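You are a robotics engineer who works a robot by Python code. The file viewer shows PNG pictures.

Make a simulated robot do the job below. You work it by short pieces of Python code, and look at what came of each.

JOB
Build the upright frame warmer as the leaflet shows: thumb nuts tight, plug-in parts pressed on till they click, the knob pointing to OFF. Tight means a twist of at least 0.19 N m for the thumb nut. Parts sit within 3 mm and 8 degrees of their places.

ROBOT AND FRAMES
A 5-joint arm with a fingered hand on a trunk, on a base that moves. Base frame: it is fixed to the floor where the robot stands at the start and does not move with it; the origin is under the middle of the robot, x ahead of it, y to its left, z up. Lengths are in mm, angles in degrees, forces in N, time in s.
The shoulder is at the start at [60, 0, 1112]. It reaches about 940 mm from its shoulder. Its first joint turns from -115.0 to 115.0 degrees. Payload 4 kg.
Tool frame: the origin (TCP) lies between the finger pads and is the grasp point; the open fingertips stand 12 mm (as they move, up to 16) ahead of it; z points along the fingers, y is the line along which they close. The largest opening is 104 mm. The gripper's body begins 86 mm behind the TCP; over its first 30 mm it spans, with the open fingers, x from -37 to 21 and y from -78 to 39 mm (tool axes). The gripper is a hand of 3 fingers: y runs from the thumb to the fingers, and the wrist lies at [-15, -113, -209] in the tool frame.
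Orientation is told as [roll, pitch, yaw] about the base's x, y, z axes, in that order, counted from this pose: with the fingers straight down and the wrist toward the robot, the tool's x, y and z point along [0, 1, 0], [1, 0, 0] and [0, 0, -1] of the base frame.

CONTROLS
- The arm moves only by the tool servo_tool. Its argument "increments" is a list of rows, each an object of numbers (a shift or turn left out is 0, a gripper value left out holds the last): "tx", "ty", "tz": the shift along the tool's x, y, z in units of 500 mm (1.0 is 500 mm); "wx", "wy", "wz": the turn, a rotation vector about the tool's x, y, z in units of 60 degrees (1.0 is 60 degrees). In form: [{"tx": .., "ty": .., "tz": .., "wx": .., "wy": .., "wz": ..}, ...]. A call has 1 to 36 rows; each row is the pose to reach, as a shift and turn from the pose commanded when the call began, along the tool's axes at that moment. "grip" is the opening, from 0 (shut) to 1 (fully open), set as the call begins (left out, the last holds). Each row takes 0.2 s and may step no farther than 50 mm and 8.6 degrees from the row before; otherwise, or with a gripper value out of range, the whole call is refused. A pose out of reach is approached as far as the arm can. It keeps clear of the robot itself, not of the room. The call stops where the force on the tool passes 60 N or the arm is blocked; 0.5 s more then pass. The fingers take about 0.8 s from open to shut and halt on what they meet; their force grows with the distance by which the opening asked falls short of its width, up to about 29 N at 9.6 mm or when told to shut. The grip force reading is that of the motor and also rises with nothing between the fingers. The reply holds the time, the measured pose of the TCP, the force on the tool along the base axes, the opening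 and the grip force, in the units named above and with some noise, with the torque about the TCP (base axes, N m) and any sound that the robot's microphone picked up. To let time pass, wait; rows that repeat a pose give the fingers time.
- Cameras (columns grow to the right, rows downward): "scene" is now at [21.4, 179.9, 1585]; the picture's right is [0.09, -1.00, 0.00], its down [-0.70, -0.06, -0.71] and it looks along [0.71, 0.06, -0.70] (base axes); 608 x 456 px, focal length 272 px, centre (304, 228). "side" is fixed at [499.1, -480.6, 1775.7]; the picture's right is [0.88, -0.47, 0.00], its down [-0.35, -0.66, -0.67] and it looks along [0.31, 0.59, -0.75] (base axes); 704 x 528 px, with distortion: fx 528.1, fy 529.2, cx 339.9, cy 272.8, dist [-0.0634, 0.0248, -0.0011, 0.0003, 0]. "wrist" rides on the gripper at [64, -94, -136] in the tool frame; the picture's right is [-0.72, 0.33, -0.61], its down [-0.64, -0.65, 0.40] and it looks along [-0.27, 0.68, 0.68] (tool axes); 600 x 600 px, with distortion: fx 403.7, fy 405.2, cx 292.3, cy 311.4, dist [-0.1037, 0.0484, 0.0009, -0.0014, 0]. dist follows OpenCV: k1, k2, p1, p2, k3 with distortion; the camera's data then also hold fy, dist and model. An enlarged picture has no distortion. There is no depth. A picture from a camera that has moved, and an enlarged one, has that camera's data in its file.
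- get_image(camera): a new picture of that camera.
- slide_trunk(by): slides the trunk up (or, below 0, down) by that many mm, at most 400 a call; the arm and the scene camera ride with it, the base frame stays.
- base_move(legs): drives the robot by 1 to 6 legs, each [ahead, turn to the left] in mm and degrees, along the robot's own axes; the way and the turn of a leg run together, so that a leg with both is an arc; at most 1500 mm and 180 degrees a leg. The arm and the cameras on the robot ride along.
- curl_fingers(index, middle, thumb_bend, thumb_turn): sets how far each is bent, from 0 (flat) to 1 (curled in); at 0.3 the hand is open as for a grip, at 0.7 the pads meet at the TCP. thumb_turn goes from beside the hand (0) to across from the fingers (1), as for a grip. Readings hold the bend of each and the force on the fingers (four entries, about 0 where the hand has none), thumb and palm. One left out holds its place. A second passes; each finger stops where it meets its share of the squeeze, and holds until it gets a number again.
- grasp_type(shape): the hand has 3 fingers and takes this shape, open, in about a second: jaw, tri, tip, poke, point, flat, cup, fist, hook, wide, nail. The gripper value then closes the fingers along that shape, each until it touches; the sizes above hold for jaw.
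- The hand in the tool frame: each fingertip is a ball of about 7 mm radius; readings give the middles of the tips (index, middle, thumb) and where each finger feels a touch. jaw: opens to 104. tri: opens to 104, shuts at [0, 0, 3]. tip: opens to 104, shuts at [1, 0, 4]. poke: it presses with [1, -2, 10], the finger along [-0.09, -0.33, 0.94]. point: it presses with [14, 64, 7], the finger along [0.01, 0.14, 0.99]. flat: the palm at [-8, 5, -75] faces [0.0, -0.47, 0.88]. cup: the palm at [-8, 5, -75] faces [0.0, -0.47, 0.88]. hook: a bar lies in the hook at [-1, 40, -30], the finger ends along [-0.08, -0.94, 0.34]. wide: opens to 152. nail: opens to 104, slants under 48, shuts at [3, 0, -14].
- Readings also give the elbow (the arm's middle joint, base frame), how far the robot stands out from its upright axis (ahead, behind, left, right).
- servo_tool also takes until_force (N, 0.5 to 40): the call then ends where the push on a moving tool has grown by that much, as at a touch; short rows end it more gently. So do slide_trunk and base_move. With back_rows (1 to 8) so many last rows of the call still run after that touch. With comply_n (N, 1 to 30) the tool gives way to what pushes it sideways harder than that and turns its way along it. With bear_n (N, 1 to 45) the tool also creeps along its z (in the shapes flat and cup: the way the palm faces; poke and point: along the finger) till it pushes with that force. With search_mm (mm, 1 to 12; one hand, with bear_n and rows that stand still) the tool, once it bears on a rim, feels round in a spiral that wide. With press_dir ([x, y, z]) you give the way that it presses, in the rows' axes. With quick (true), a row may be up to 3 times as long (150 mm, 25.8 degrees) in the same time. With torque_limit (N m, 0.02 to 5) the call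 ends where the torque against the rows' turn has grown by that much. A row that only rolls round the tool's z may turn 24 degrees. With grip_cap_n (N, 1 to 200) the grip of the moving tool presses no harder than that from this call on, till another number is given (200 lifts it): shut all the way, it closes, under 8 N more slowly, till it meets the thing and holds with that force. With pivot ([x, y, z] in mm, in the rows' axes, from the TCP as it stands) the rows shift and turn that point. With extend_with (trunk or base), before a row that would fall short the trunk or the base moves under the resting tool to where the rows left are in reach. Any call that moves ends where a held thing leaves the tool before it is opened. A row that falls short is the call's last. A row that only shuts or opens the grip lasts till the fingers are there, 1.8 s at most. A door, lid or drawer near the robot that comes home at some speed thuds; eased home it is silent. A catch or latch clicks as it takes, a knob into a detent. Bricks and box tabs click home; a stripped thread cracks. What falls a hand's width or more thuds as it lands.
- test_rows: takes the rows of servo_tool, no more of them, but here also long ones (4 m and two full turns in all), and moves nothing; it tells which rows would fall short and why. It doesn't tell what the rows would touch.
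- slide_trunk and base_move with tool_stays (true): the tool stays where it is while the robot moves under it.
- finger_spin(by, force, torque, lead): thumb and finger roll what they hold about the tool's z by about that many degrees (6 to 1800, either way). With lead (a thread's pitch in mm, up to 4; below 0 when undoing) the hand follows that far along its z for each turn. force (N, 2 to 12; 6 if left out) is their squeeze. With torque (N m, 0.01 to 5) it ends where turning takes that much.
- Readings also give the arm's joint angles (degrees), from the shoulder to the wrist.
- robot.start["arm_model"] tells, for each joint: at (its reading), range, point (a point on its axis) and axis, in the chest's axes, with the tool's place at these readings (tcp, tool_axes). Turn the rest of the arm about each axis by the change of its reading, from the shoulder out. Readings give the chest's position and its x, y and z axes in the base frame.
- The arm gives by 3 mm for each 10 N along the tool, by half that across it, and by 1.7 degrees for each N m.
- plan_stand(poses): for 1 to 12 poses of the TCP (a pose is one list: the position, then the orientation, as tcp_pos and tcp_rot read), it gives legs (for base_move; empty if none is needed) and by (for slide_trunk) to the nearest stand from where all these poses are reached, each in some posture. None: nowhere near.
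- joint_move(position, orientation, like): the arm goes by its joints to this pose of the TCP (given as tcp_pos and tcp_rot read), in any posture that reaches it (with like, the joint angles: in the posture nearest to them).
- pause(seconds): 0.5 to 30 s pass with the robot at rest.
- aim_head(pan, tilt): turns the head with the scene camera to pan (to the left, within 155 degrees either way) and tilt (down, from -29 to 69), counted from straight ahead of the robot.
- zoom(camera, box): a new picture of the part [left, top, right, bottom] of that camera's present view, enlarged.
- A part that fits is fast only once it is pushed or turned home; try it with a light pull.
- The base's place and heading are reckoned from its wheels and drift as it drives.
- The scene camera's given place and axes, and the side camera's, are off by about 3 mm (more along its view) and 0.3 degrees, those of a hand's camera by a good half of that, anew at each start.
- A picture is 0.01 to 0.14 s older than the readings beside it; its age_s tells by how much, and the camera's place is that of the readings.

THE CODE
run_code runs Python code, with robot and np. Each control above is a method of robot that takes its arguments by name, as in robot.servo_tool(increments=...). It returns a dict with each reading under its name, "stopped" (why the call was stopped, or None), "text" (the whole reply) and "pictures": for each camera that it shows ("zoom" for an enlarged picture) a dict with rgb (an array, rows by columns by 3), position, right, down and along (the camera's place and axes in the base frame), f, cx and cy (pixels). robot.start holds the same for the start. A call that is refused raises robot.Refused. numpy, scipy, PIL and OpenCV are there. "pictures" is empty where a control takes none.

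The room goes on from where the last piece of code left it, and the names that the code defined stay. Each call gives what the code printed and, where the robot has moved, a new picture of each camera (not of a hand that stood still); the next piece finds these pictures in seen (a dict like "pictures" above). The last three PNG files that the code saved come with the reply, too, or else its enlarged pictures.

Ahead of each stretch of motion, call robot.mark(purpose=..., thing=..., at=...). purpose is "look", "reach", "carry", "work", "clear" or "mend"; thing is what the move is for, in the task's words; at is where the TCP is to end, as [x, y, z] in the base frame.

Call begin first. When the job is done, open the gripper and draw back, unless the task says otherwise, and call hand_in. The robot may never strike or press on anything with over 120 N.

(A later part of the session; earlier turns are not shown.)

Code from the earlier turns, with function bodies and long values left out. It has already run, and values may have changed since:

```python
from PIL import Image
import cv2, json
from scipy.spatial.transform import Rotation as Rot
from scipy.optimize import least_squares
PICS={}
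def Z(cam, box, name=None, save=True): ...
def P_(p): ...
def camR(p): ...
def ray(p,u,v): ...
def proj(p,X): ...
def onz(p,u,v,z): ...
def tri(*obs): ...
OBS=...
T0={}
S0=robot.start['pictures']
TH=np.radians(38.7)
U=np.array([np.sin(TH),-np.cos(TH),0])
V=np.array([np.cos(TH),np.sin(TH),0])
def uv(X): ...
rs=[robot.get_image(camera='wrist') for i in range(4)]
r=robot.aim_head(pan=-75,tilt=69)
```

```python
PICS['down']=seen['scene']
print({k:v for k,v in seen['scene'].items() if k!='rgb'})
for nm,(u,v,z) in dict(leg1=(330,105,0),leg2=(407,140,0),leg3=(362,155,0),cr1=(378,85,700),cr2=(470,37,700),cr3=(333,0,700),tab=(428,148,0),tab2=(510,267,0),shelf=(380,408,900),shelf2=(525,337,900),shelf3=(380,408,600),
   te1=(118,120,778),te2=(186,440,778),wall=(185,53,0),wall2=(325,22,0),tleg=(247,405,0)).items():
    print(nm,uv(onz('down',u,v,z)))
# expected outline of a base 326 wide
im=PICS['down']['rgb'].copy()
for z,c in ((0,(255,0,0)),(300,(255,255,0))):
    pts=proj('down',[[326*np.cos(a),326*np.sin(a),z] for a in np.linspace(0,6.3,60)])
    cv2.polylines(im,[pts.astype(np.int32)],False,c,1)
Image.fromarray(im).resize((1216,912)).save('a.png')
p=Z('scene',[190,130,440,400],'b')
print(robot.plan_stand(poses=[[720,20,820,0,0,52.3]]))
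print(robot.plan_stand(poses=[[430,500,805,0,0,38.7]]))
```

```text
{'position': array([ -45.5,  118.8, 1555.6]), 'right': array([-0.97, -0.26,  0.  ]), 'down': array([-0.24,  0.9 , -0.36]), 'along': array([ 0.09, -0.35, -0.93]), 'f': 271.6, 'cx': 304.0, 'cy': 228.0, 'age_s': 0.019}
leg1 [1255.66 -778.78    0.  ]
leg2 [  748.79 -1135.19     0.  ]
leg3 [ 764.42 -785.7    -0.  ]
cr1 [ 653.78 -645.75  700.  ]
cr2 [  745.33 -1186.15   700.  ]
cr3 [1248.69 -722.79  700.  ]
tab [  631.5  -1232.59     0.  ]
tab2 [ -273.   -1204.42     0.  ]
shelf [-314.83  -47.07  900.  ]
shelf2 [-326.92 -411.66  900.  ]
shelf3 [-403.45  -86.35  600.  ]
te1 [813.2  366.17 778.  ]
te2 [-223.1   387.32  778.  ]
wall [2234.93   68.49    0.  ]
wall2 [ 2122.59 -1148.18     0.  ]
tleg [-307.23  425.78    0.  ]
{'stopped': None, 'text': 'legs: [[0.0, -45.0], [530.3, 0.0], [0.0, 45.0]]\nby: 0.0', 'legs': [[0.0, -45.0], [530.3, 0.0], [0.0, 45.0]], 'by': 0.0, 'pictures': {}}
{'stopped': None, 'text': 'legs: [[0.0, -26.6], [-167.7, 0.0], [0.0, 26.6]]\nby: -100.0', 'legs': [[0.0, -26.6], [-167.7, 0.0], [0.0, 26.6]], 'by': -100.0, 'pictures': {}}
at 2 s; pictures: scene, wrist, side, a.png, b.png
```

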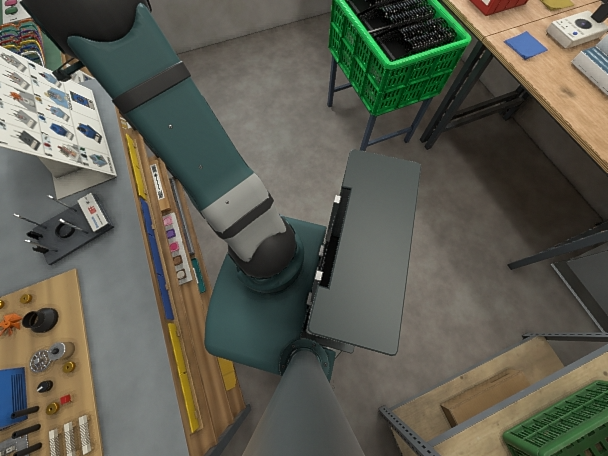

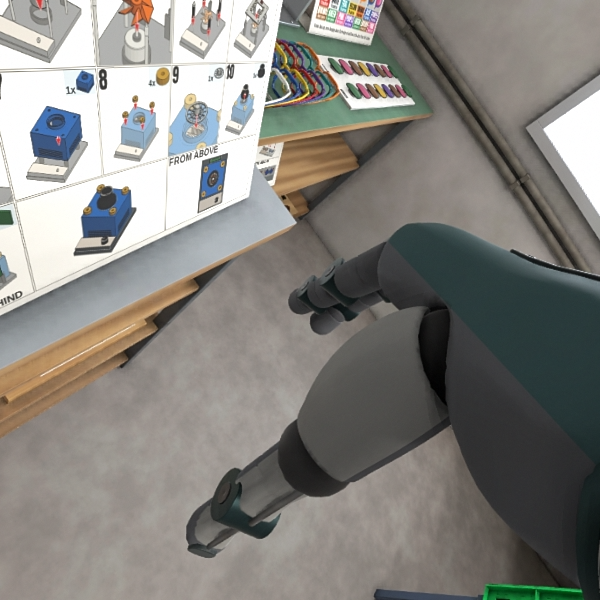

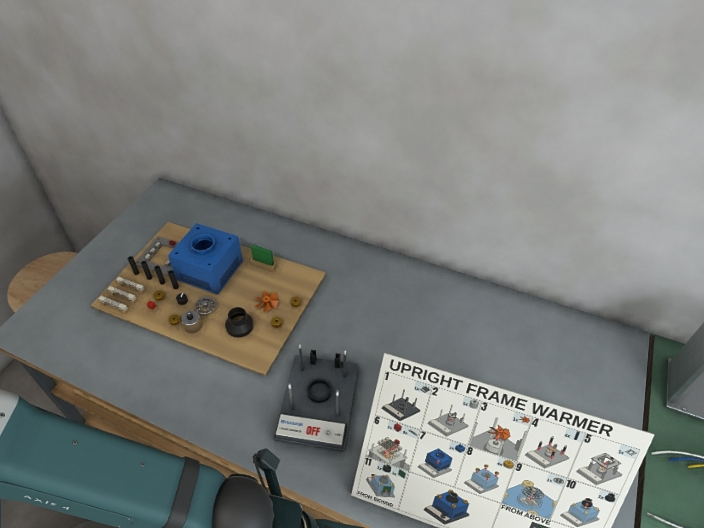

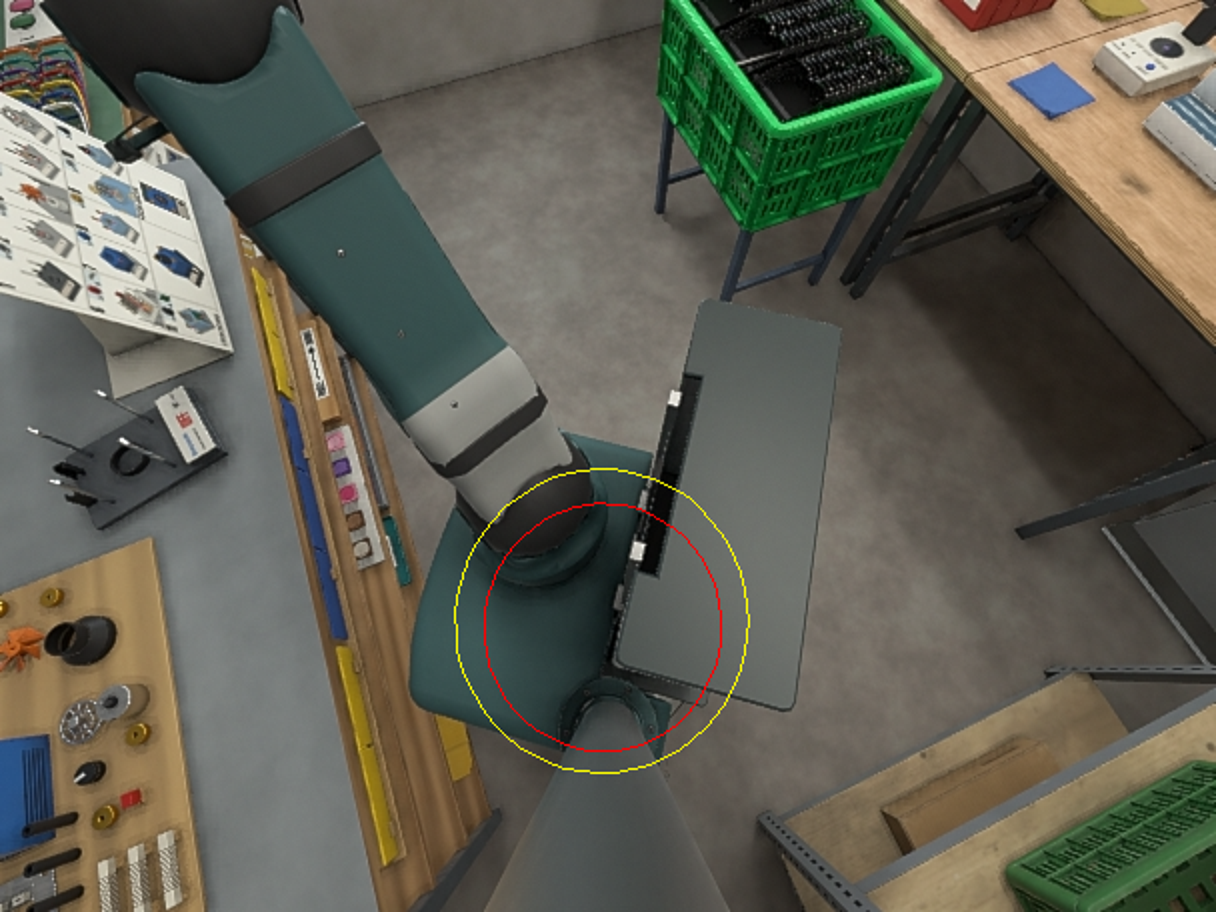

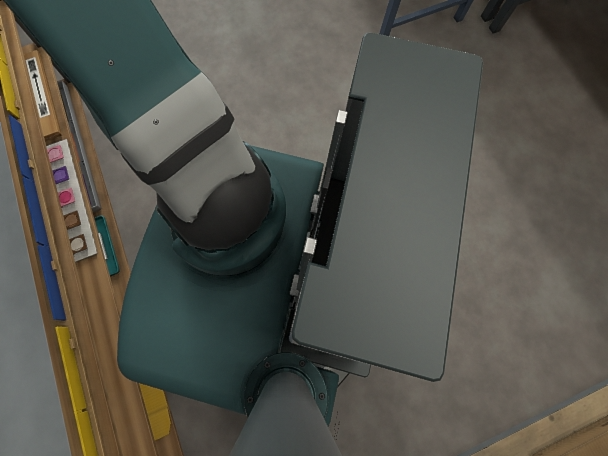

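```python
for nm,(u,v,z) in dict(shelf=(380,408,0),shelf2=(525,337,0),car=(205,345,950),car2=(283,216,950),col1=(350,150,1200),col2=(397,354,1200),col3=(420,165,1200)).items():
    X=onz('down',u,v,z); print(nm,X,uv(X))
sh=np.array([60.3,-1.0])
for az in (90,100,104,108,111,-90,-104):
    out=[]
    for r_,z in ((480,820),(560,820),(560,1000),(650,850),(780,800),(800,800)):
        p=sh+r_*np.array([np.cos(np.radians(az)),np.sin(np.radians(az))])
        q=robot.plan_stand(poses=[[p[0],p[1],z,0,0,az]])
        out.append((len(q['legs']) if q.get('legs') is not None else None,q.get('by')))
    print(az,out)
```

```text
shelf [-491.77  350.07    0.  ] [-580.68 -164.91    0.  ]
shelf2 [-1184.86  -168.42     0.  ] [ -609.38 -1030.       0.  ]
car [144.84 192.15 950.  ] [-59.4  233.17 950.  ]
car2 [  72.73 -125.84  950.  ] [143.68 -21.92 950.  ]
col1 [ -45.94 -161.47 1200.  ] [  97.29 -136.81 1200.  ]
col2 [-158.28  112.04 1200.  ] [-186.41  -53.47 1200.  ]
col3 [-155.93 -161.91 1200.  ] [  28.86 -222.92 1200.  ]
90 [(None, None), (None, None), (None, None), (None, None), (3, 0.0), (3, -100.0)]
100 [(3, 0.0), (3, 0.0), (3, 0.0), (3, 0.0), (3, 0.0), (3, 0.0)]
104 [(3, -100.0), (3, 100.0), (3, 0.0), (1, 0.0), (3, -100.0), (3, -100.0)]
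108 [(3, 100.0), (1, 0.0), (1, 0.0), (1, 0.0), (3, -100.0), (3, -100.0)]
111 [(3, 0.0), (1, 0.0), (1, 0.0), (1, 0.0), (3, 100.0), (3, 100.0)]
-90 [(3, 0.0), (1, 0.0), (1, 0.0), (1, 0.0), (3, 0.0), (3, 0.0)]
-104 [(3, 0.0), (3, 0.0), (3, 0.0), (3, 0.0), (3, 0.0), (3, 0.0)]
at 2 s; pictures: scene, wrist, side
```

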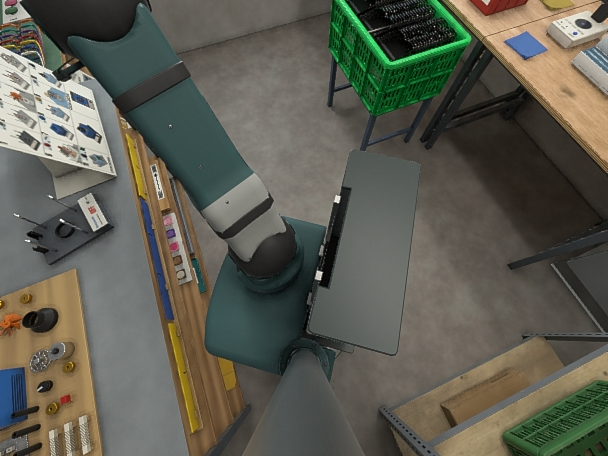

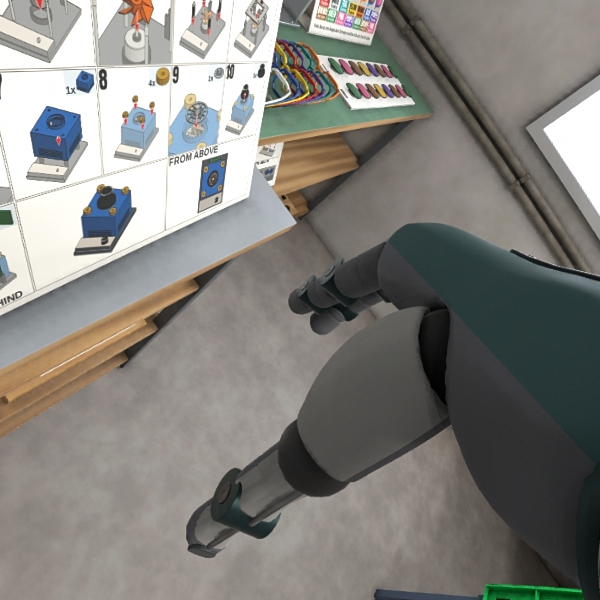

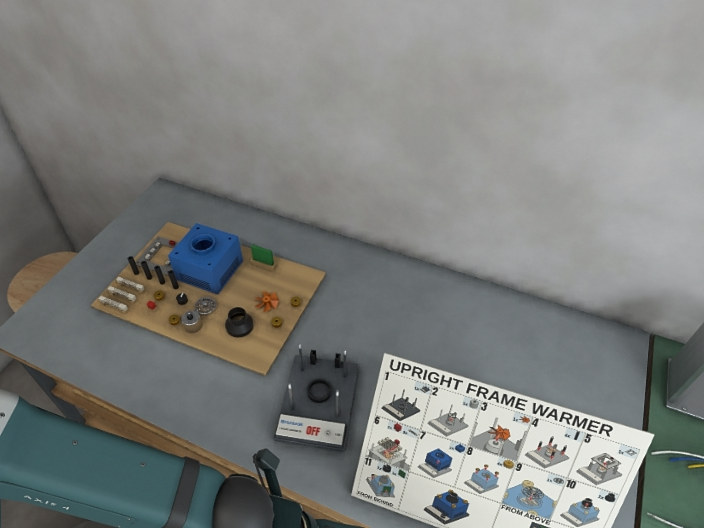

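```python
import time
R0=np.array([[0,1,0],[1,0,0],[0,0,-1.]]).T
def Rof(rpy): return Rot.from_euler('xyz',rpy,degrees=True).as_matrix()@R0
def Rz(a): return Rot.from_euler('z',a,degrees=True).as_matrix()
ST={}
def upd(r):
    for k,v in r.items():
        if k not in ('pictures',): ST[k]=v
    return r
upd(r)
def tcp(): return np.array(ST['tcp_pos'],float)
def Rt(): return Rof(ST['tcp_rot'])
def shoulder():
    return np.array(ST['chest position'],float)+np.array(ST['chest axes'][0],float)*60
def yaw_at(P,sh=None):
    sh=shoulder() if sh is None else sh
    d=np.array(P[:2])-sh[:2]; return np.degrees(np.arctan2(d[1],d[0])-np.arcsin(15.1/np.hypot(*d)))
def R_at(P,pitch=0): return Rof([0,pitch,yaw_at(P)])
def row(P,R=None,P0=None,Rs=None):
    P0=tcp() if P0 is None else P0; Rs=Rt() if Rs is None else Rs
    R=R_at(P) if R is None else R
    t=Rs.T@(np.array(P,float)-P0)/500; w=np.degrees(Rot.from_matrix(Rs.T@R).as_rotvec())/60
    return dict(tx=float(t[0]),ty=float(t[1]),tz=float(t[2]),wx=float(w[0]),wy=float(w[1]),wz=float(w[2]))
sh=shoulder(); print(sh,yaw_at(tcp()))
for r_,z in ((480,820),(560,820),(560,1000),(780,800),(800,800)):
    azs=(0,30,60,80,90,95,100,104,108,111)
    rows=[row([sh[0]+r_*np.cos(np.radians(a+np.degrees(15.1/r_))),sh[1]+r_*np.sin(np.radians(a+np.degrees(15.1/r_))),z]) for a in azs]
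    print(r_,z,robot.test_rows(increments=rows)['text'])
```

```text
[  60.3   -1.  1111.7] -33.469209496575054
480 820 would fall short: row 8, 9, 10 (row 8: the arm would meet the robot's body; short by 7.0 mm and 1.0 degrees; the last pose is in reach with the trunk moved by 100.0 mm; with extend_with the robot looks for a place from which the rows are in reach)
fingertips at the last pose, as now bent (base frame): [[-153.0, 493.0, 818.0], [-137.0, 500.0, 817.0], [-105.0, 386.0, 819.0]]
560 820 would fall short: row 9, 10 (row 9: the arm would meet the robot's body; short by 41.0 mm and 4.0 degrees; the last pose is in reach with the trunk moved by 50.0 mm; with extend_with the robot looks for a place from which the rows are in reach)
fingertips at the last pose, as now bent (base frame): [[-181.0, 568.0, 818.0], [-166.0, 575.0, 817.0], [-134.0, 461.0, 819.0]]
560 1000 would fall short: row 8, 9, 10 (row 8: the arm would meet the robot's body; short by 7.0 mm and 1.0 degrees; the last pose is in reach with the trunk moved by 250.0 mm; with extend_with the robot looks for a place from which the rows are in reach)
fingertips at the last pose, as now bent (base frame): [[-181.0, 568.0, 998.0], [-166.0, 575.0, 997.0], [-134.0, 461.0, 999.0]]
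780 800 every row is in reach
fingertips at the last pose, as now bent (base frame): [[-260.0, 774.0, 799.0], [-245.0, 781.0, 797.0], [-213.0, 666.0, 799.0]]
800 800 every row is in reach
fingertips at the last pose, as now bent (base frame): [[-267.0, 792.0, 798.0], [-252.0, 799.0, 797.0], [-220.0, 685.0, 799.0]]
at 2 s; pictures: scene, wrist, side
```

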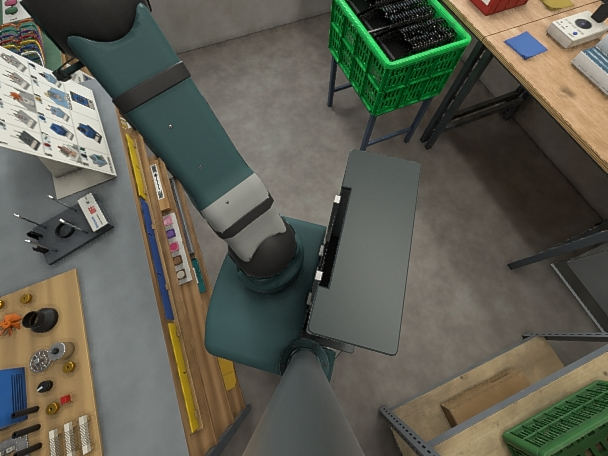

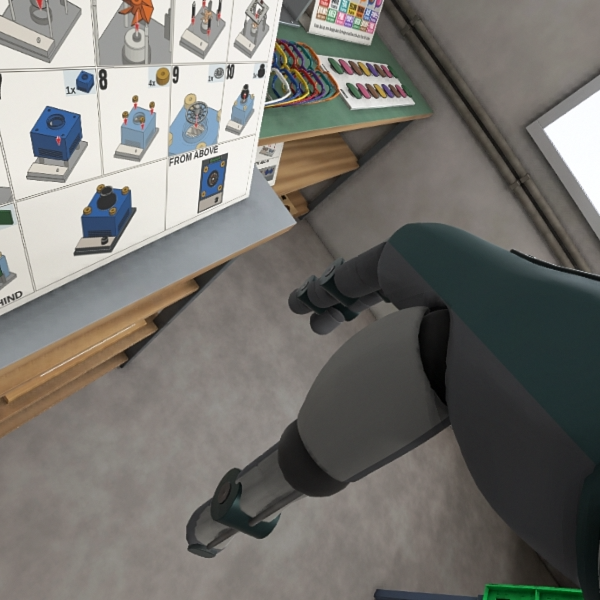

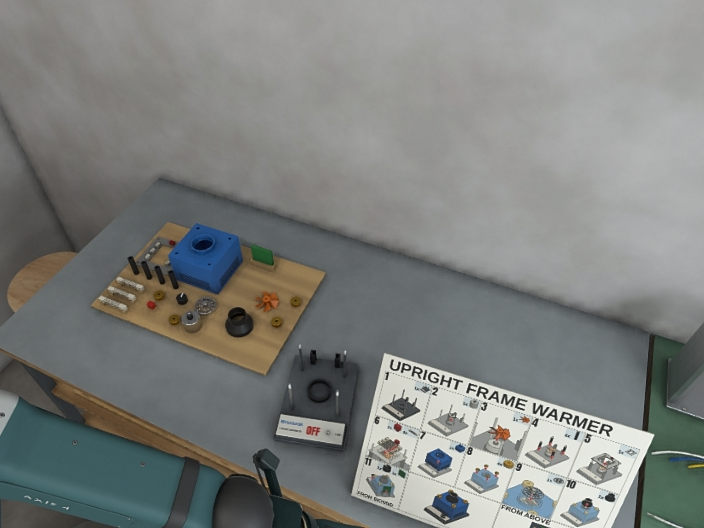

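```python
from scipy.interpolate import splprep, splev
def brief(r,extra=()):
    ks=['time','tcp_pos','tcp_rot','contact_force','ft_torque','gripper_width','grip_force','finger forces','fingertips']+list(extra)
    print(' | '.join(f'{k}={r.get(k)}' for k in ks), '| stopped=',r.get('stopped'))
    known=set(r.keys())
    for l in r['text'].split('\n'):
        if l.split(':')[0] not in ('time','tcp_pos','tcp_rot','contact_force','ft_torque','gripper_width','grip_force','shape','bend','finger forces','fingertips','joint angles','elbow','trunk travel left (down, up)','robot x, y, heading','stands out','chest position','chest axes','head pan, tilt'): print('   >>',l)
def smooth_path(pts,blend=35):
    pts=[np.array(p,float) for p in pts]; out=[pts[0]]
    for i in range(1,len(pts)-1):
        a,b,c=pts[i-1],pts[i],pts[i+1]
        la=np.linalg.norm(b-a); lc=np.linalg.norm(c-b)
        d1=min(blend,la*0.5); d2=min(blend,lc*0.5)
        p0=b+(a-b)/la*d1; p2=b+(c-b)/lc*d2
        for t in np.linspace(0,1,9): out.append((1-t)**2*p0+2*t*(1-t)*b+t*t*p2)
    out.append(pts[-1]); return np.array(out)
def path_rows(wps,step=40,blend=35,hold=0,pitch=0,ease=True):
    C=smooth_path([tcp()]+list(wps),blend)
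    s=np.r_[0,np.cumsum(np.linalg.norm(np.diff(C,axis=0),axis=1))]; L=s[-1]
    n=max(1,int(np.ceil(L/step)))
    if ease and n>=2:
        n+=1; w=np.ones(n); w[0]=0.55; w[-1]=0.45
    else: w=np.ones(n)
    ss=np.cumsum(w)/w.sum()*L
    Ps=np.c_[[np.interp(ss,s,C[:,k]) for k in range(3)]].T
    rows=[row(P,R_at(P,pitch)) for P in Ps]
    return rows+[rows[-1]]*hold
def go(wps,step=40,blend=35,hold=0,show=True,pitch=0,**kw):
    if np.ndim(wps[0])==0: wps=[wps]
    rows=path_rows(wps,step,blend,hold,pitch)
    r=upd(robot.servo_tool(increments=rows,**kw))
    if show: brief(r); print('   err',tcp()-np.array(wps[-1]))
    return r
def mark(purpose,thing,at): robot.mark(purpose=purpose,thing=thing,at=[float(round(a,1)) for a in at])
def box_at(cam,X,half,pic=None):
    p=pic or robot.get_image(camera=cam)['pictures'][cam]
    u,v=proj(p,X); H,W=p['rgb'].shape[:2]
    hw=half; hh=half*H/W
    u=np.clip(u,hw,W-hw); v=np.clip(v,hh,H-hh)
    return [u-hw,v-hh,u+hw,v+hh]
def ZX(cam,X,half,name,save=True):
    p=Z(cam,box_at(cam,X,half),name,save); p['tcp']=tcp(); p['Rt']=Rt(); p['cam']=cam; p['st']=dict(ST); return p
M=np.array([540.3,313.7,810.])
mark('reach','motor',M)
upd(robot.aim_head(pan=30,tilt=55))
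r=go([[575,120,990],[540.3,313.7,930],[540.3,313.7,880]],grip=0.68,blend=60)
print(r['joint angles'],r['chest position'],r['robot x, y, heading'])
ZX('wrist',[540,314,812],110,'w1'); ZX('side',[540,314,860],58.7,'s1'); ZX('scene',[540,314,850],50.7,'c1')
```

```text
time=8.3 | tcp_pos=[538.8, 314.4, 877.5] | tcp_rot=[0.1, 0.1, 31.6] | contact_force=[0.2, 0.4, -0.1] | ft_torque=[0.03, -0.01, -0.01] | gripper_width=72.1 | grip_force=0.1 | finger forces=[0.1, 0.0, 0.0, 0.0, 0.0, 0.1] | fingertips=[[5.8, 42.2, 4.0], [-11.0, 41.5, 3.5], [-0.2, -42.5, 3.2]] | stopped= None
   >> joints allow a turn about the tool's z of: [0.0, 0.0]
   err [-1.5  0.7 -2.5]
[-31.7, 36.4, 0.0, 110.1, 0.0, -3.4, 0.1] [0.4, -0.8, 1111.8] [2.1, -4.0, -0.0]
at 8 s; pictures: scene, wrist, side, w1.png, s1.png, c1.png
```

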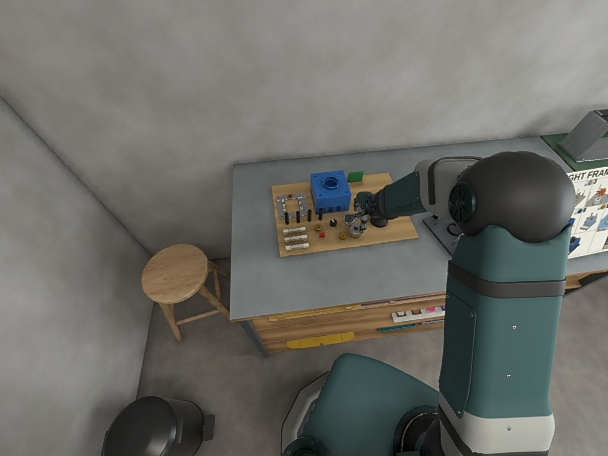

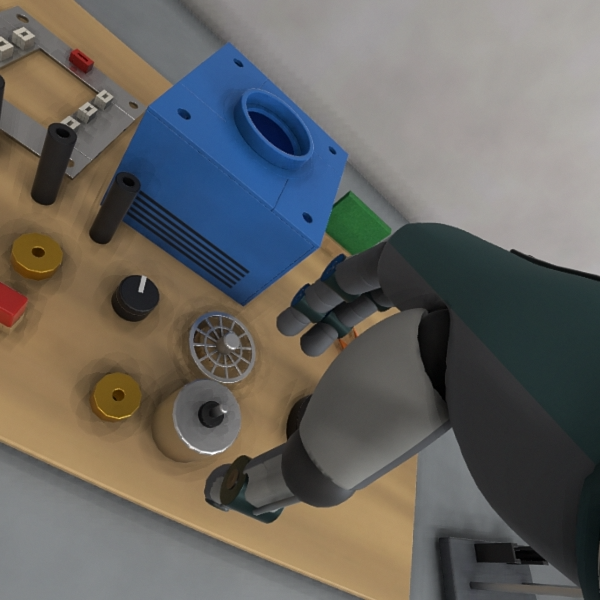

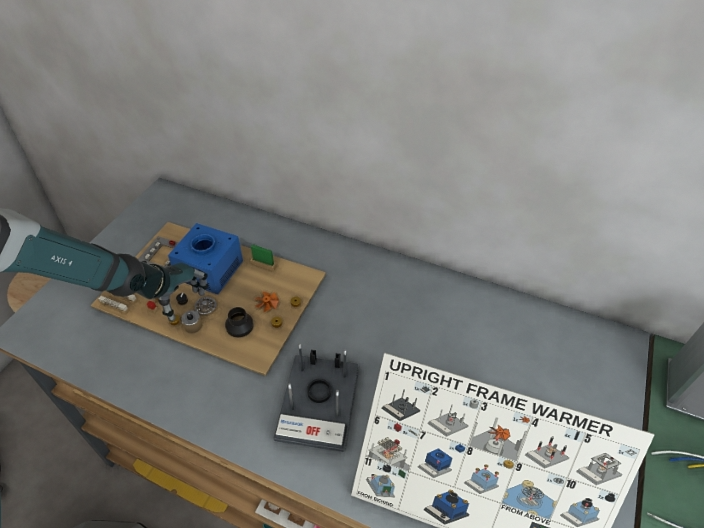

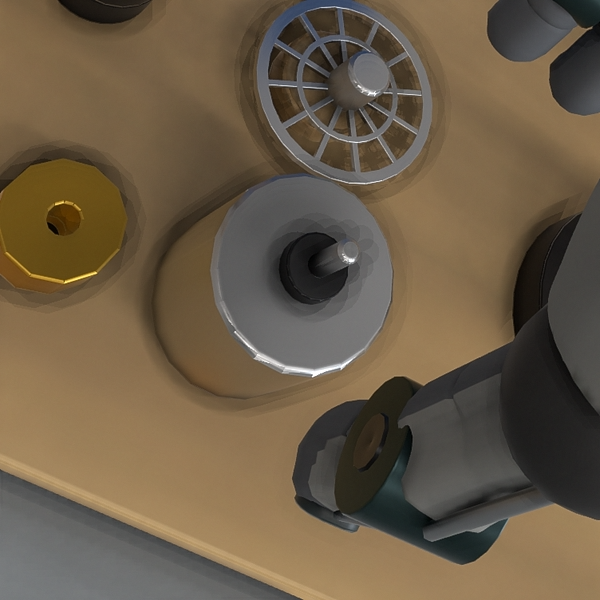

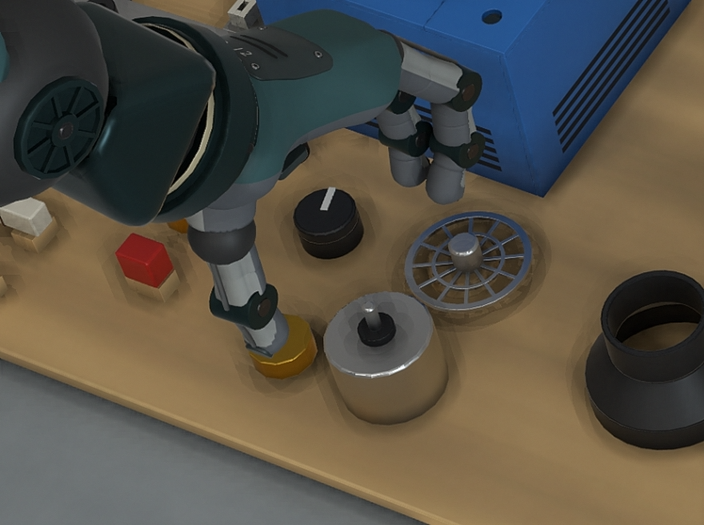

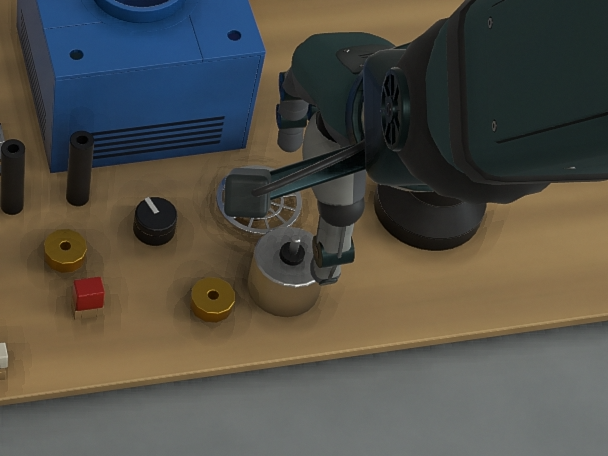

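```python
PICS['scene1']=seen['scene']; PICS['side1']=seen['side']; PICS['wrist1']=seen['wrist']
def ZB(cam,box,name,save=True):
    p=Z(cam,box,name,save); p['tcp']=tcp(); p['Rt']=Rt(); p['cam']=cam; p['st']=dict(ST); return p
ZB('wrist',[0,0,200,200],'w2'); ZB('wrist',[140,35,370,265],'w3'); ZB('wrist',[0,150,200,350],'w4')
for nm,(u,v,z) in dict(pedal=(214,425,30),bin=(200,410,50),bintop=(183,430,450),stool=(208,275,500),stoolleg=(178,338,0),wall=(150,330,0),leg=(268,355,0),base=(328,372,200),base2=(282,440,200)).items():
    X=onz('scene1',u,v,z); print(nm,X,uv(X))
```

```text
pedal [-228.03  552.93   30.  ] [-574.09  167.75   30.  ]
bin [-213.86  642.38   50.  ] [-635.04  234.74   50.  ]
bintop [-226.72  539.33  450.  ] [-562.66  160.27  450.  ]
stool [231.87 815.57 500.  ] [-491.52  690.89  500.  ]
stoolleg [-32.01 987.89   0.  ] [-790.99  592.69    0.  ]
wall [ -78.77 1154.48    0.  ] [-950.24  660.35    0.  ]
leg [143.38 510.42   0.  ] [-308.7   431.04    0.  ]
base [201.59 198.75 200.  ] [-29.07 281.6  200.  ]
base2 [-104.92  248.02  200.  ] [-259.16   73.18  200.  ]
at 8 s; pictures: w2.png, w3.png, w4.png
```

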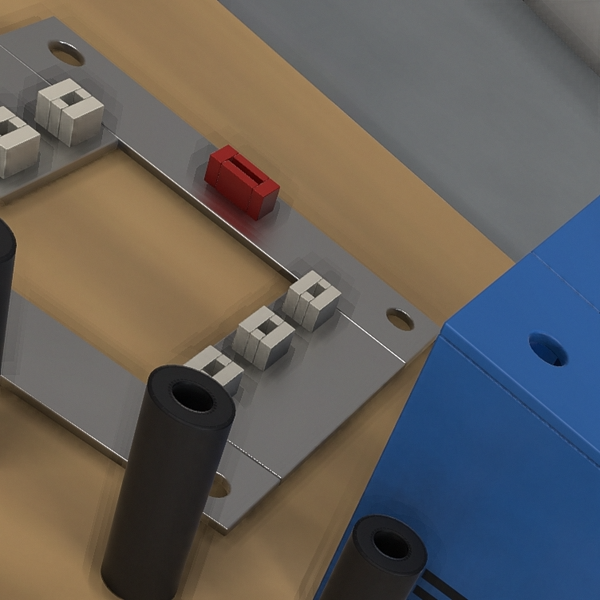

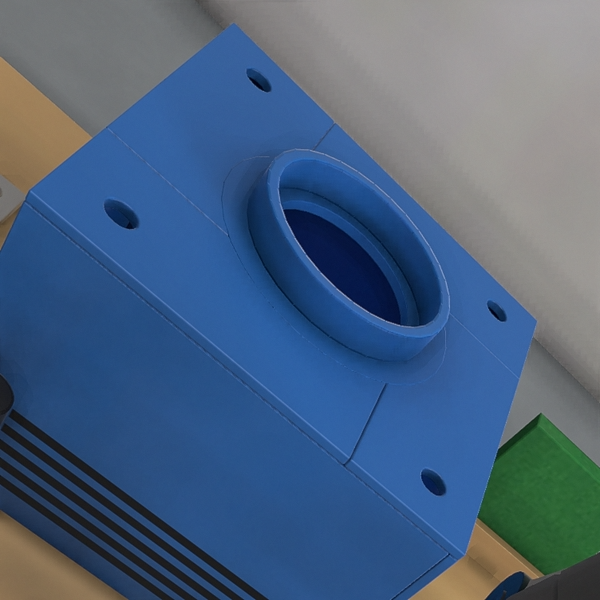

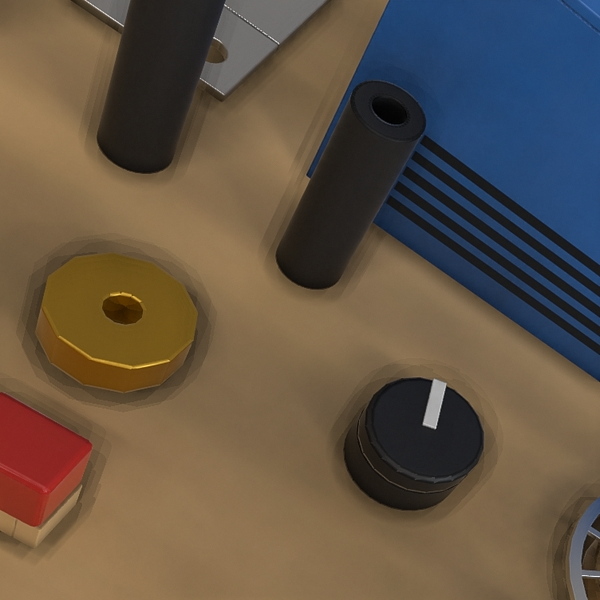

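```python
def add(pic,**pts):
    for k,(u,v) in pts.items(): OBS.setdefault(k,[]).append((pic,u,v))
add('w1',mshaft=(346,252),nut2=(65,218),grille=(368,75),mtop=(303,276))
add('sp4',mtop=(306,284)); add('cp3',mtop=(227,327))
add('w2',pBL=(66,53),pfuse=(243,168),pL1=(69,97),pBR=(400,319),pR1=(315,288),pR2=(265,325),sp3=(192,397),sp4=(390,544))
add('cp1',pBR=(253,27),pR1=(241,55),pR2=(256,81))
add('w3',hBL=(259,80),hFL=(122,213),hBR=(497,311),hFR=(433,482),hcBL=(233,24),hcFL=(29,191),hcBR=(537,321),hcFR=(463,558))
add('w4',nut1=(122,308),knob=(425,427),sp4=(389,109))
add('c1',hFL=(76,54),hFR=(234,35),sp3=(13,148),sp4=(81,138),knob=(155,214),nut1=(65,245),nut2=(213,295),fuse=(88,286),mshaft=(294,240))
def camtype(n):
    p=PICS[n]
    if 'cam' in p: return p['cam']
    return {'s':'side','c':'scene','w':'wrist'}[n[0]]
CAL={c:np.zeros(6) for c in ('side','scene','wrist')}
STAND={0:np.zeros(3)}   # odometry->world corrections (dx,dy,dyaw about (600,200))
CUR=[0]
PIV=np.array([600.,200,0])
def o2w(X,s=None,S=None):
    S=STAND[CUR[0] if s is None else s] if S is None else S
    return (np.array(X,float)-PIV)@Rz(S[2]).T+PIV+np.array([S[0],S[1],0])
def w2o(X,s=None):
    S=STAND[CUR[0] if s is None else s]
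    return (np.array(X,float)-PIV-np.array([S[0],S[1],0]))@Rz(S[2])+PIV
def fix(n,cal=None,stand=None):
    p=P_(n); c=p.get('cam') or camtype(n); d=(cal or CAL)[c]
    R=camR(p); u_,s_,vt=np.linalg.svd(R); R=u_@vt
    pos=np.array(p['position'],float)+R.T@d[:3]; R=Rot.from_rotvec(np.radians(d[3:])).as_matrix()@R
    if c!='side':
        S=(stand or STAND)[p.get('stand',0)]
        pos=o2w(pos,S=S); R=R@Rz(S[2]).T
    q={k:p[k] for k in ('f','cx','cy','fy','dist','rgb') if k in p}; q.update(position=pos,right=R[0],down=R[1],along=R[2]); return q
SAMEZ=[['rodBL','rodBR','rodFL','rodFR'],['rodBL0','rodBR0','rodFL0','rodFR0'],['panBL','panBR','panFL','panFR'],['sp1','sp2','sp3','sp4'],['nut1','nut2','nut3','nut4'],['hBL','hBR','hFL','hFR','hcBL','hcBR','hcFL','hcFR'],['pBL','pFL','pBR'],['pL1','pL2','pL3','pR1','pR2','pR3','pfuse'],['boardFR','boardBL']]
SAMEXY=[('rodBL','rodBL0'),('rodBR','rodBR0'),('rodFL','rodFL0'),('rodFR','rodFR0'),('mshaft','mtop'),('hcFR','hcFR0')]
PT={}
TOOLOBS=[]  # (pic, point in tool frame, u, v, sigma px)
def BA(verbose=True):
    names=[k for k in OBS if len(OBS[k])>=2]
    for k in names:
        if k not in PT: PT[k]=tri(*[(fix(p),u,v) for p,u,v in OBS[k]])[0]
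    sts=[s for s in STAND if s!=0]; cams=list(CAL)
    x0=np.r_[np.concatenate([CAL[c] for c in cams]),np.concatenate([STAND[s] for s in sts]) if sts else [],np.concatenate([PT[k] for k in names])]
    bypic={}
    for i,k in enumerate(names):
        for p,u,v in OBS[k]: bypic.setdefault(p,[]).append((i,u,v))
    bypic={p:np.array(a) for p,a in bypic.items()}; ix={k:i for i,k in enumerate(names)}
    def un(x):
        cal={c:x[6*i:6*i+6] for i,c in enumerate(cams)}; st={0:np.zeros(3)}; st.update({s:x[18+3*i:21+3*i] for i,s in enumerate(sts)})
        return cal,st,x[18+3*len(sts):].reshape(-1,3)
    def res(x,lab=False):
        cal,st,X=un(x); r=[]; L=[]
        for p,a in bypic.items():
            q=fix(p,cal,st); e=np.atleast_2d(proj(q,X[a[:,0].astype(int)]))-a[:,1:]
            r.append((e/(2.0 if camtype(p)=='wrist' else 1.0)).ravel())
            if lab: L+=[(p,names[int(i)],ee) for i,ee in zip(a[:,0],e)]
        for p,Xt,u,v,sg in TOOLOBS:
            pp=PICS[p]; Xw=o2w(pp['tcp']+pp['Rt']@np.array(Xt,float),S=st[pp.get('stand',0)])
            e=proj(fix(p,cal,st),Xw)-[u,v]; r.append(e/sg)
            if lab: L.append((p,'tool',e))
        for c in cams: r.append(cal[c]/(np.array([3,3,5,.3,.3,.3])*(0.55 if c=='wrist' else 1)))
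        for s in sts: r.append(st[s]/[30,30,3])
        for g in SAMEZ:
            z=X[[ix[k] for k in g if k in ix],2]; r.append((z-z.mean())/0.15)
        for a,b in SAMEXY:
            if a in ix and b in ix: r.append((X[ix[a],:2]-X[ix[b],:2])/0.3)
        return L if lab else np.concatenate(r)
    s=least_squares(res,x0,loss='soft_l1',f_scale=1.5)
    cal,st,X=un(s.x); CAL.update(cal); STAND.update(st); PT.update({k:X[i].copy() for i,k in enumerate(names)})
    if verbose:
        print('cost',s.cost,'n',len(s.fun)); print(CAL,STAND)
        for p,k,e in res(s.x,True):
            if np.linalg.norm(e)>2.5: print('  big',p,k,e)
BA()
for k in PT: print(k,PT[k],uv(PT[k])[:2])
def over(name,pts=None,curves=(),out=None,scale=1):
    q=fix(name); im=q['rgb'].copy()
    if scale!=1: im=cv2.resize(im,None,fx=scale,fy=scale,interpolation=cv2.INTER_CUBIC)
    for C in curves:
        cv2.polylines(im,[(((proj(q,C)+0.5)*scale-0.5)*16).astype(np.int32)],False,(0,255,0),1,cv2.LINE_AA,4)
    if pts is not None:
        for X in pts:
            u,v=(proj(q,X)+0.5)*scale-0.5; cv2.drawMarker(im,(int(round(u)),int(round(v))),(255,0,0),cv2.MARKER_CROSS,10,1)
    Image.fromarray(im).save((out or name+'_o')+'.png')
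def circ(C,r,n=48,ax=None):
    a=np.linspace(0,2*np.pi,n+1); return np.array(C,float)+r*np.c_[np.cos(a),np.sin(a),0*a]
def ball(name,C,r):
    q=fix(name); d=np.array(C)-q['position']; d/=np.linalg.norm(d); a=np.cross(d,[0.1,0.2,1]); a/=np.linalg.norm(a); b=np.cross(d,a)
    t=np.linspace(0,2*np.pi,41); return C+r*(np.outer(np.cos(t),a)+np.outer(np.sin(t),b))
def tipsw(): return [o2w(tcp()+Rt()@np.array(t)) for t in ST['fingertips']]
ZB('wrist',[255,250,385,380],'w5',False)
for n in ('w5','s1','w1'):
    over(n,curves=[ball(n,t,7) for t in tipsw()]+[circ(PT['mtop'],20)])
```

```text
cost 30.913114025231064 n 336
{'side': array([-0.79,  0.97,  3.17, -0.15,  0.01, -0.08]), 'scene': array([ 0.26, -0.81, -1.46,  0.21,  0.12, -0.22]), 'wrist': array([-0.1 , -0.51,  0.88,  0.16,  0.01,  0.12])} {0: array([0., 0., 0.])}
  big w2 pfuse [1.61 2.54]
  big w4 knob [-0.43  2.48]
  big w1 mtop [ 2.09 -2.79]
rodBL [710.61  86.82 891.55] [376.54 608.86]
rodBR [783.41  30.64 891.6 ] [465.91 630.56]
rodFL [654.34  14.01 891.6 ] [398.19 519.43]
rodFR [727.4  -42.27 891.59] [487.79 541.25]
rodBL0 [710.59  86.91 791.45] [376.47 608.9 ]
rodBR0 [783.54  30.49 791.44] [466.11 630.56]
rodFL0 [654.28  13.88 791.42] [398.25 519.3 ]
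rodFR0 [727.36 -42.34 791.43] [487.82 541.18]
ring [719.61  23.07 801.75] [431.93 576.03]
panBL [625.91   7.66 805.94] [385.37 493.27]
panBR [728.75 -71.34 805.97] [511.32 524.13]
panFL [599.56 -26.65 805.97] [395.67 451.26]
panFR [ 702.48 -105.93  805.97] [521.89 482.  ]
shaft [690.14 -72.22 813.68] [487.87 493.45]
baseBL [713.92 130.07 788.53] [344.86 638.49]
baseBR [824.99  45.53 788.57] [480.29 672.32]
boardFR [637.66 119.82 781.96] [305.18 572.57]
boardBL [587.01 695.44 781.98] [-175.72  892.94]
sp1 [463.81 545.74 839.02] [-135.92  703.19]
sp2 [488.76 514.25 839.03] [-95.74 702.97]
sp3 [513.88 482.61 839.01] [-55.34 702.79]
sp4 [538.89 451.54 839.04] [-15.46 702.88]
nut1 [494.72 436.66 797.96] [-31.46 659.11]
nut2 [506.26 347.96 797.97] [ 44.98 612.66]
nut3 [713.79 229.28 797.97] [267.36 700.42]
nut4 [778.08 262.94 797.96] [281.28 771.64]
fan [717.78 299.5  799.24] [215.05 747.43]
noz [635.42 265.9  829.2 ] [189.78 662.15]
grille [583.94 353.58 804.11] [ 89.16 676.8 ]
knob [540.85 401.33 797.72] [ 24.95 673.03]
fuse [471.21 409.29 806.03] [-24.8  623.65]
mshaft [540.18 317.5  831.26] [ 89.95 620.09]
hBL [639.44 529.46 872.49] [-13.4  830.08]
hBR [697.   457.56 872.5 ] [ 78.7  830.05]
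hFL [567.45 471.82 872.51] [-13.43 737.85]
hFR [625.12 399.75 872.5 ] [ 78.87 737.81]
hcBL [641.63 549.98 872.47] [-28.05 844.62]
hcBR [717.69 455.12 872.49] [ 93.54 844.66]
hcFL [546.91 473.99 872.46] [-27.96 723.18]
hcFR [622.95 378.78 872.4 ] [ 93.89 723.  ]
hcFR0 [622.93 378.92 784.85] [ 93.76 723.07]
pBL [546.42 637.16 786.09] [-155.61  824.82]
pFL [476.02 577.24 786.12] [-152.87  732.41]
pfuse [574.65 600.52 793.98] [-109.37  823.94]
pL1 [538.35 610.81 793.97] [-140.1   802.05]
pL2 [521.19 595.99 793.99] [-139.26  779.39]
pL3 [503.77 580.54 793.98] [-138.1   756.13]
pR3 [543.37 533.29 794.  ] [-76.46 757.5 ]
mtop [540.08 317.38 814.39] [ 89.99 619.93]
pBR [606.24 566.78 786.1 ] [-63.28 827.51]
pR1 [579.12 563.69 793.99] [-77.83 804.41]
pR2 [561.25 548.61 793.99] [-77.24 781.03]
at 8 s; pictures: w5_o.png, s1_o.png, w1_o.png
```

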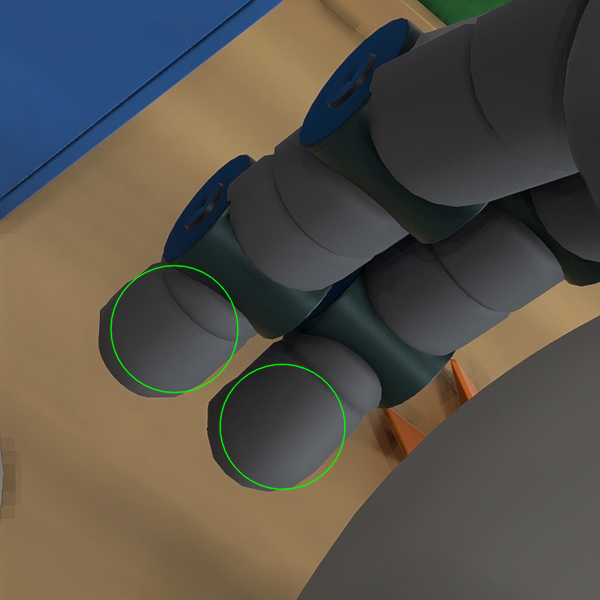

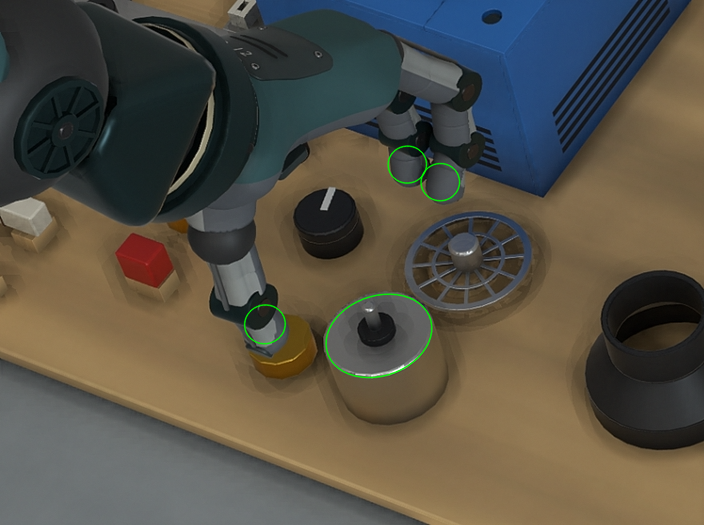

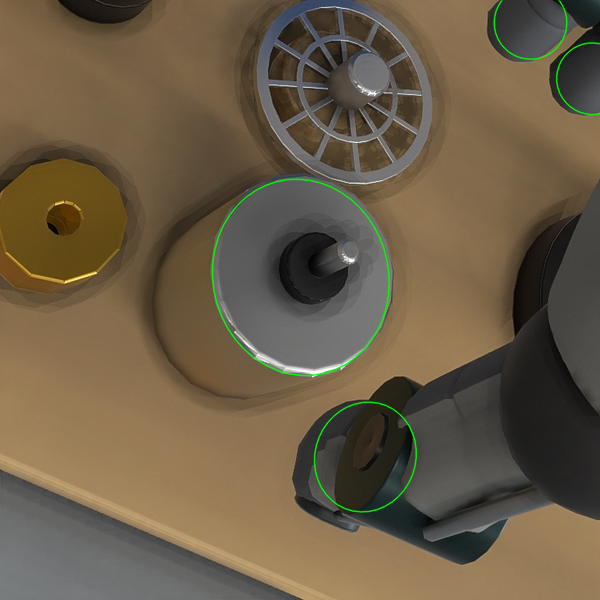

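```python
def xt(): return Rt()[:,0]
def yt(): return Rt()[:,1]
G=w2o(np.r_[PT['mtop'][:2],811.0])+1.5*xt()
mark('reach','motor',G)
r=go([G],step=22,grip=0.55,hold=1)
r=upd(robot.servo_tool(increments=[row(G)],grip=0.0)); brief(r)
ZX('wrist',PT['mtop'],90,'w6'); ZX('side',PT['mtop'],58.7,'s6'); ZX('scene',PT['mtop'],50.7,'c6')
```

```text
time=9.8 | tcp_pos=[540.4, 318.3, 813.3] | tcp_rot=[0.0, 0.0, 32.1] | contact_force=[-0.5, -0.1, -0.6] | ft_torque=[-0.02, 0.03, 0.03] | gripper_width=56.2 | grip_force=0.2 | finger forces=[0.0, 0.0, 0.1, 0.0, 0.0, 0.0] | fingertips=[[4.9, 36.2, 4.7], [-11.3, 35.2, 3.5], [0.2, -35.9, 3.1]] | stopped= None
   >> joints allow a turn about the tool's z of: [0.0, 0.0]
   err [ 1.11 -0.36  2.3 ]
time=10.4 | tcp_pos=[538.3, 319.4, 811.8] | tcp_rot=[0.0, 0.0, 32.1] | contact_force=[-1.2, -0.3, -0.2] | ft_torque=[0.02, 0.02, 0.02] | gripper_width=44.6 | grip_force=0.0 | finger forces=[0.0, 0.1, 0.1, 0.0, 0.0, 0.1] | fingertips=[[6.0, 27.7, 3.7], [-10.5, 28.4, 4.4], [0.4, -30.1, 3.3]] | stopped= None
   >> joints allow a turn about the tool's z of: [0.0, 0.0]
at 11 s; pictures: scene, wrist, side, w6.png, s6.png, c6.png
```

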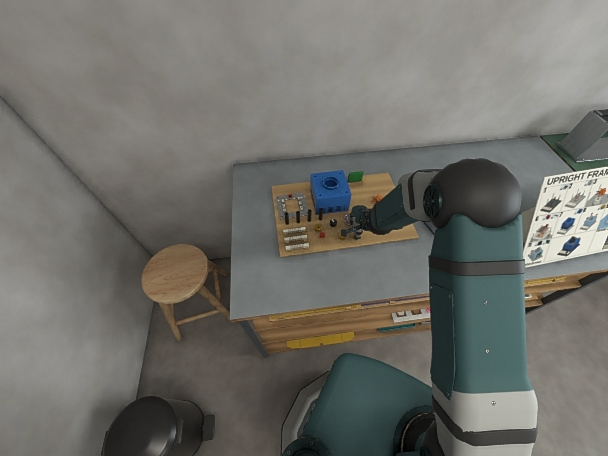

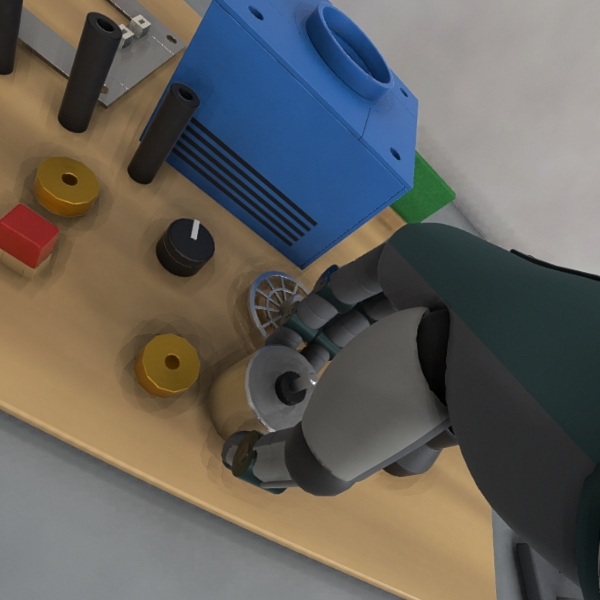

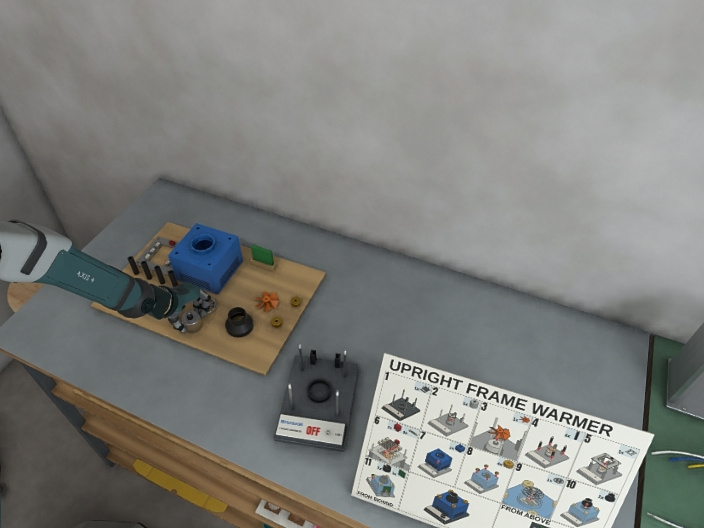

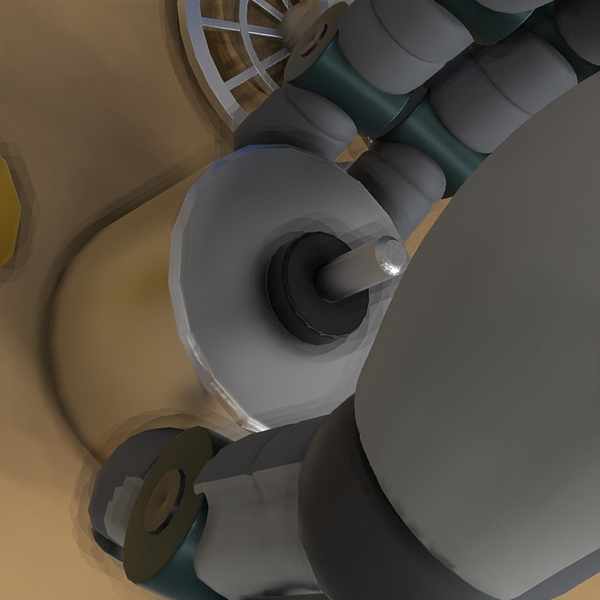

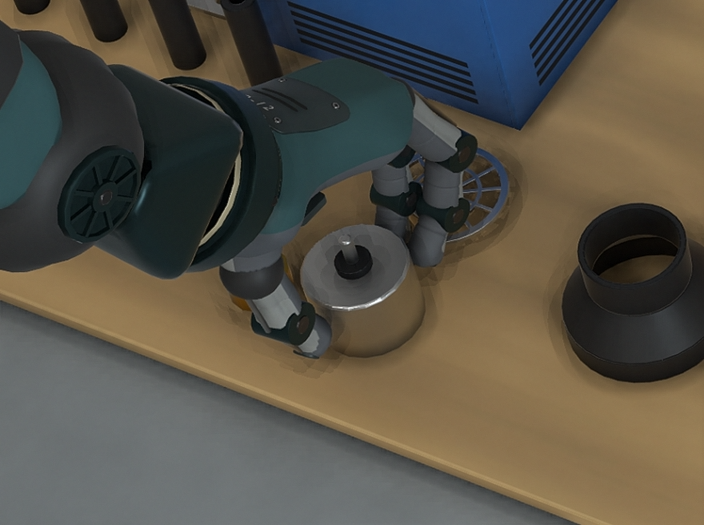

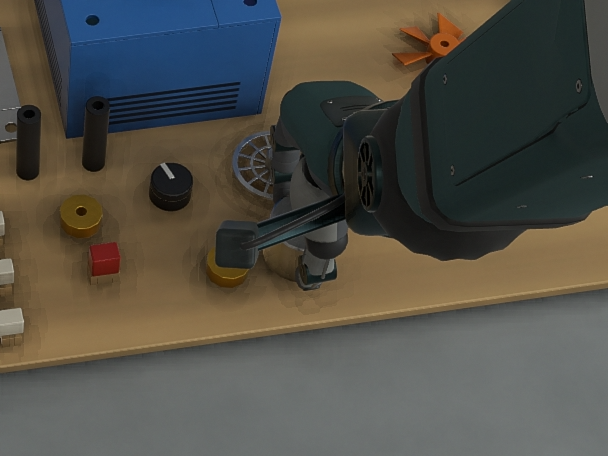

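```python
s=robot.start; Rs=Rof(s['tcp_rot']); w=s['pictures']['wrist']
CAMT=Rs.T@(w['position']-np.array(s['tcp_pos'])); CAMR=camR(w)@Rs
print(CAMT,CAMR)
def tool_from(p):
    R=camR(p).T@CAMR; u_,s_,vt=np.linalg.svd(R); R=u_@vt
    return np.array(p['position'])-R@CAMT, R
for n in ('w1','wrist1','w2','w5','w6'):
    P,R=tool_from(PICS[n]); print(n,P,Rot.from_matrix(R@R0.T).as_euler('xyz',degrees=True))
P,R=tool_from(seen['wrist']); print(P)
r=upd(robot.pause(seconds=0.5)); brief(r)
```

```text
[  62.51  -94.87 -134.74] [[-0.72  0.33 -0.61]
 [-0.64 -0.65  0.41]
 [-0.27  0.68  0.68]]
w1 [538.4  315.81 879.71] [-0.    0.03 31.7 ]
wrist1 [538.4  315.81 879.71] [-0.    0.03 31.7 ]
w2 [538.4  315.81 879.71] [-0.    0.03 31.7 ]
w5 [538.4  315.81 879.71] [-0.    0.03 31.7 ]
w6 [538.49 320.02 812.47] [-0.05  0.03 32.1 ]
[538.49 320.02 812.47]
time=11.1 | tcp_pos=[538.1, 319.3, 811.6] | tcp_rot=[0.0, 0.0, 32.1] | contact_force=[0.2, 0.7, 0.2] | ft_torque=[0.0, 0.02, -0.01] | gripper_width=34.9 | grip_force=29.1 | finger forces=[11.7, 6.4, 0.0, 0.0, 18.1, 0.0] | fingertips=[[6.1, 24.0, 3.5], [-11.3, 23.0, 3.9], [-0.3, -24.8, 3.2]] | stopped= None
   >> mean force: [0.27, 0.42, -0.06]
   >> touch: [[4.3, 19.9, 3.8], [-10.6, 18.2, 3.6], [1.4, -21.6, 3.2]]
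at 11 s; pictures: scene, wrist, side
```

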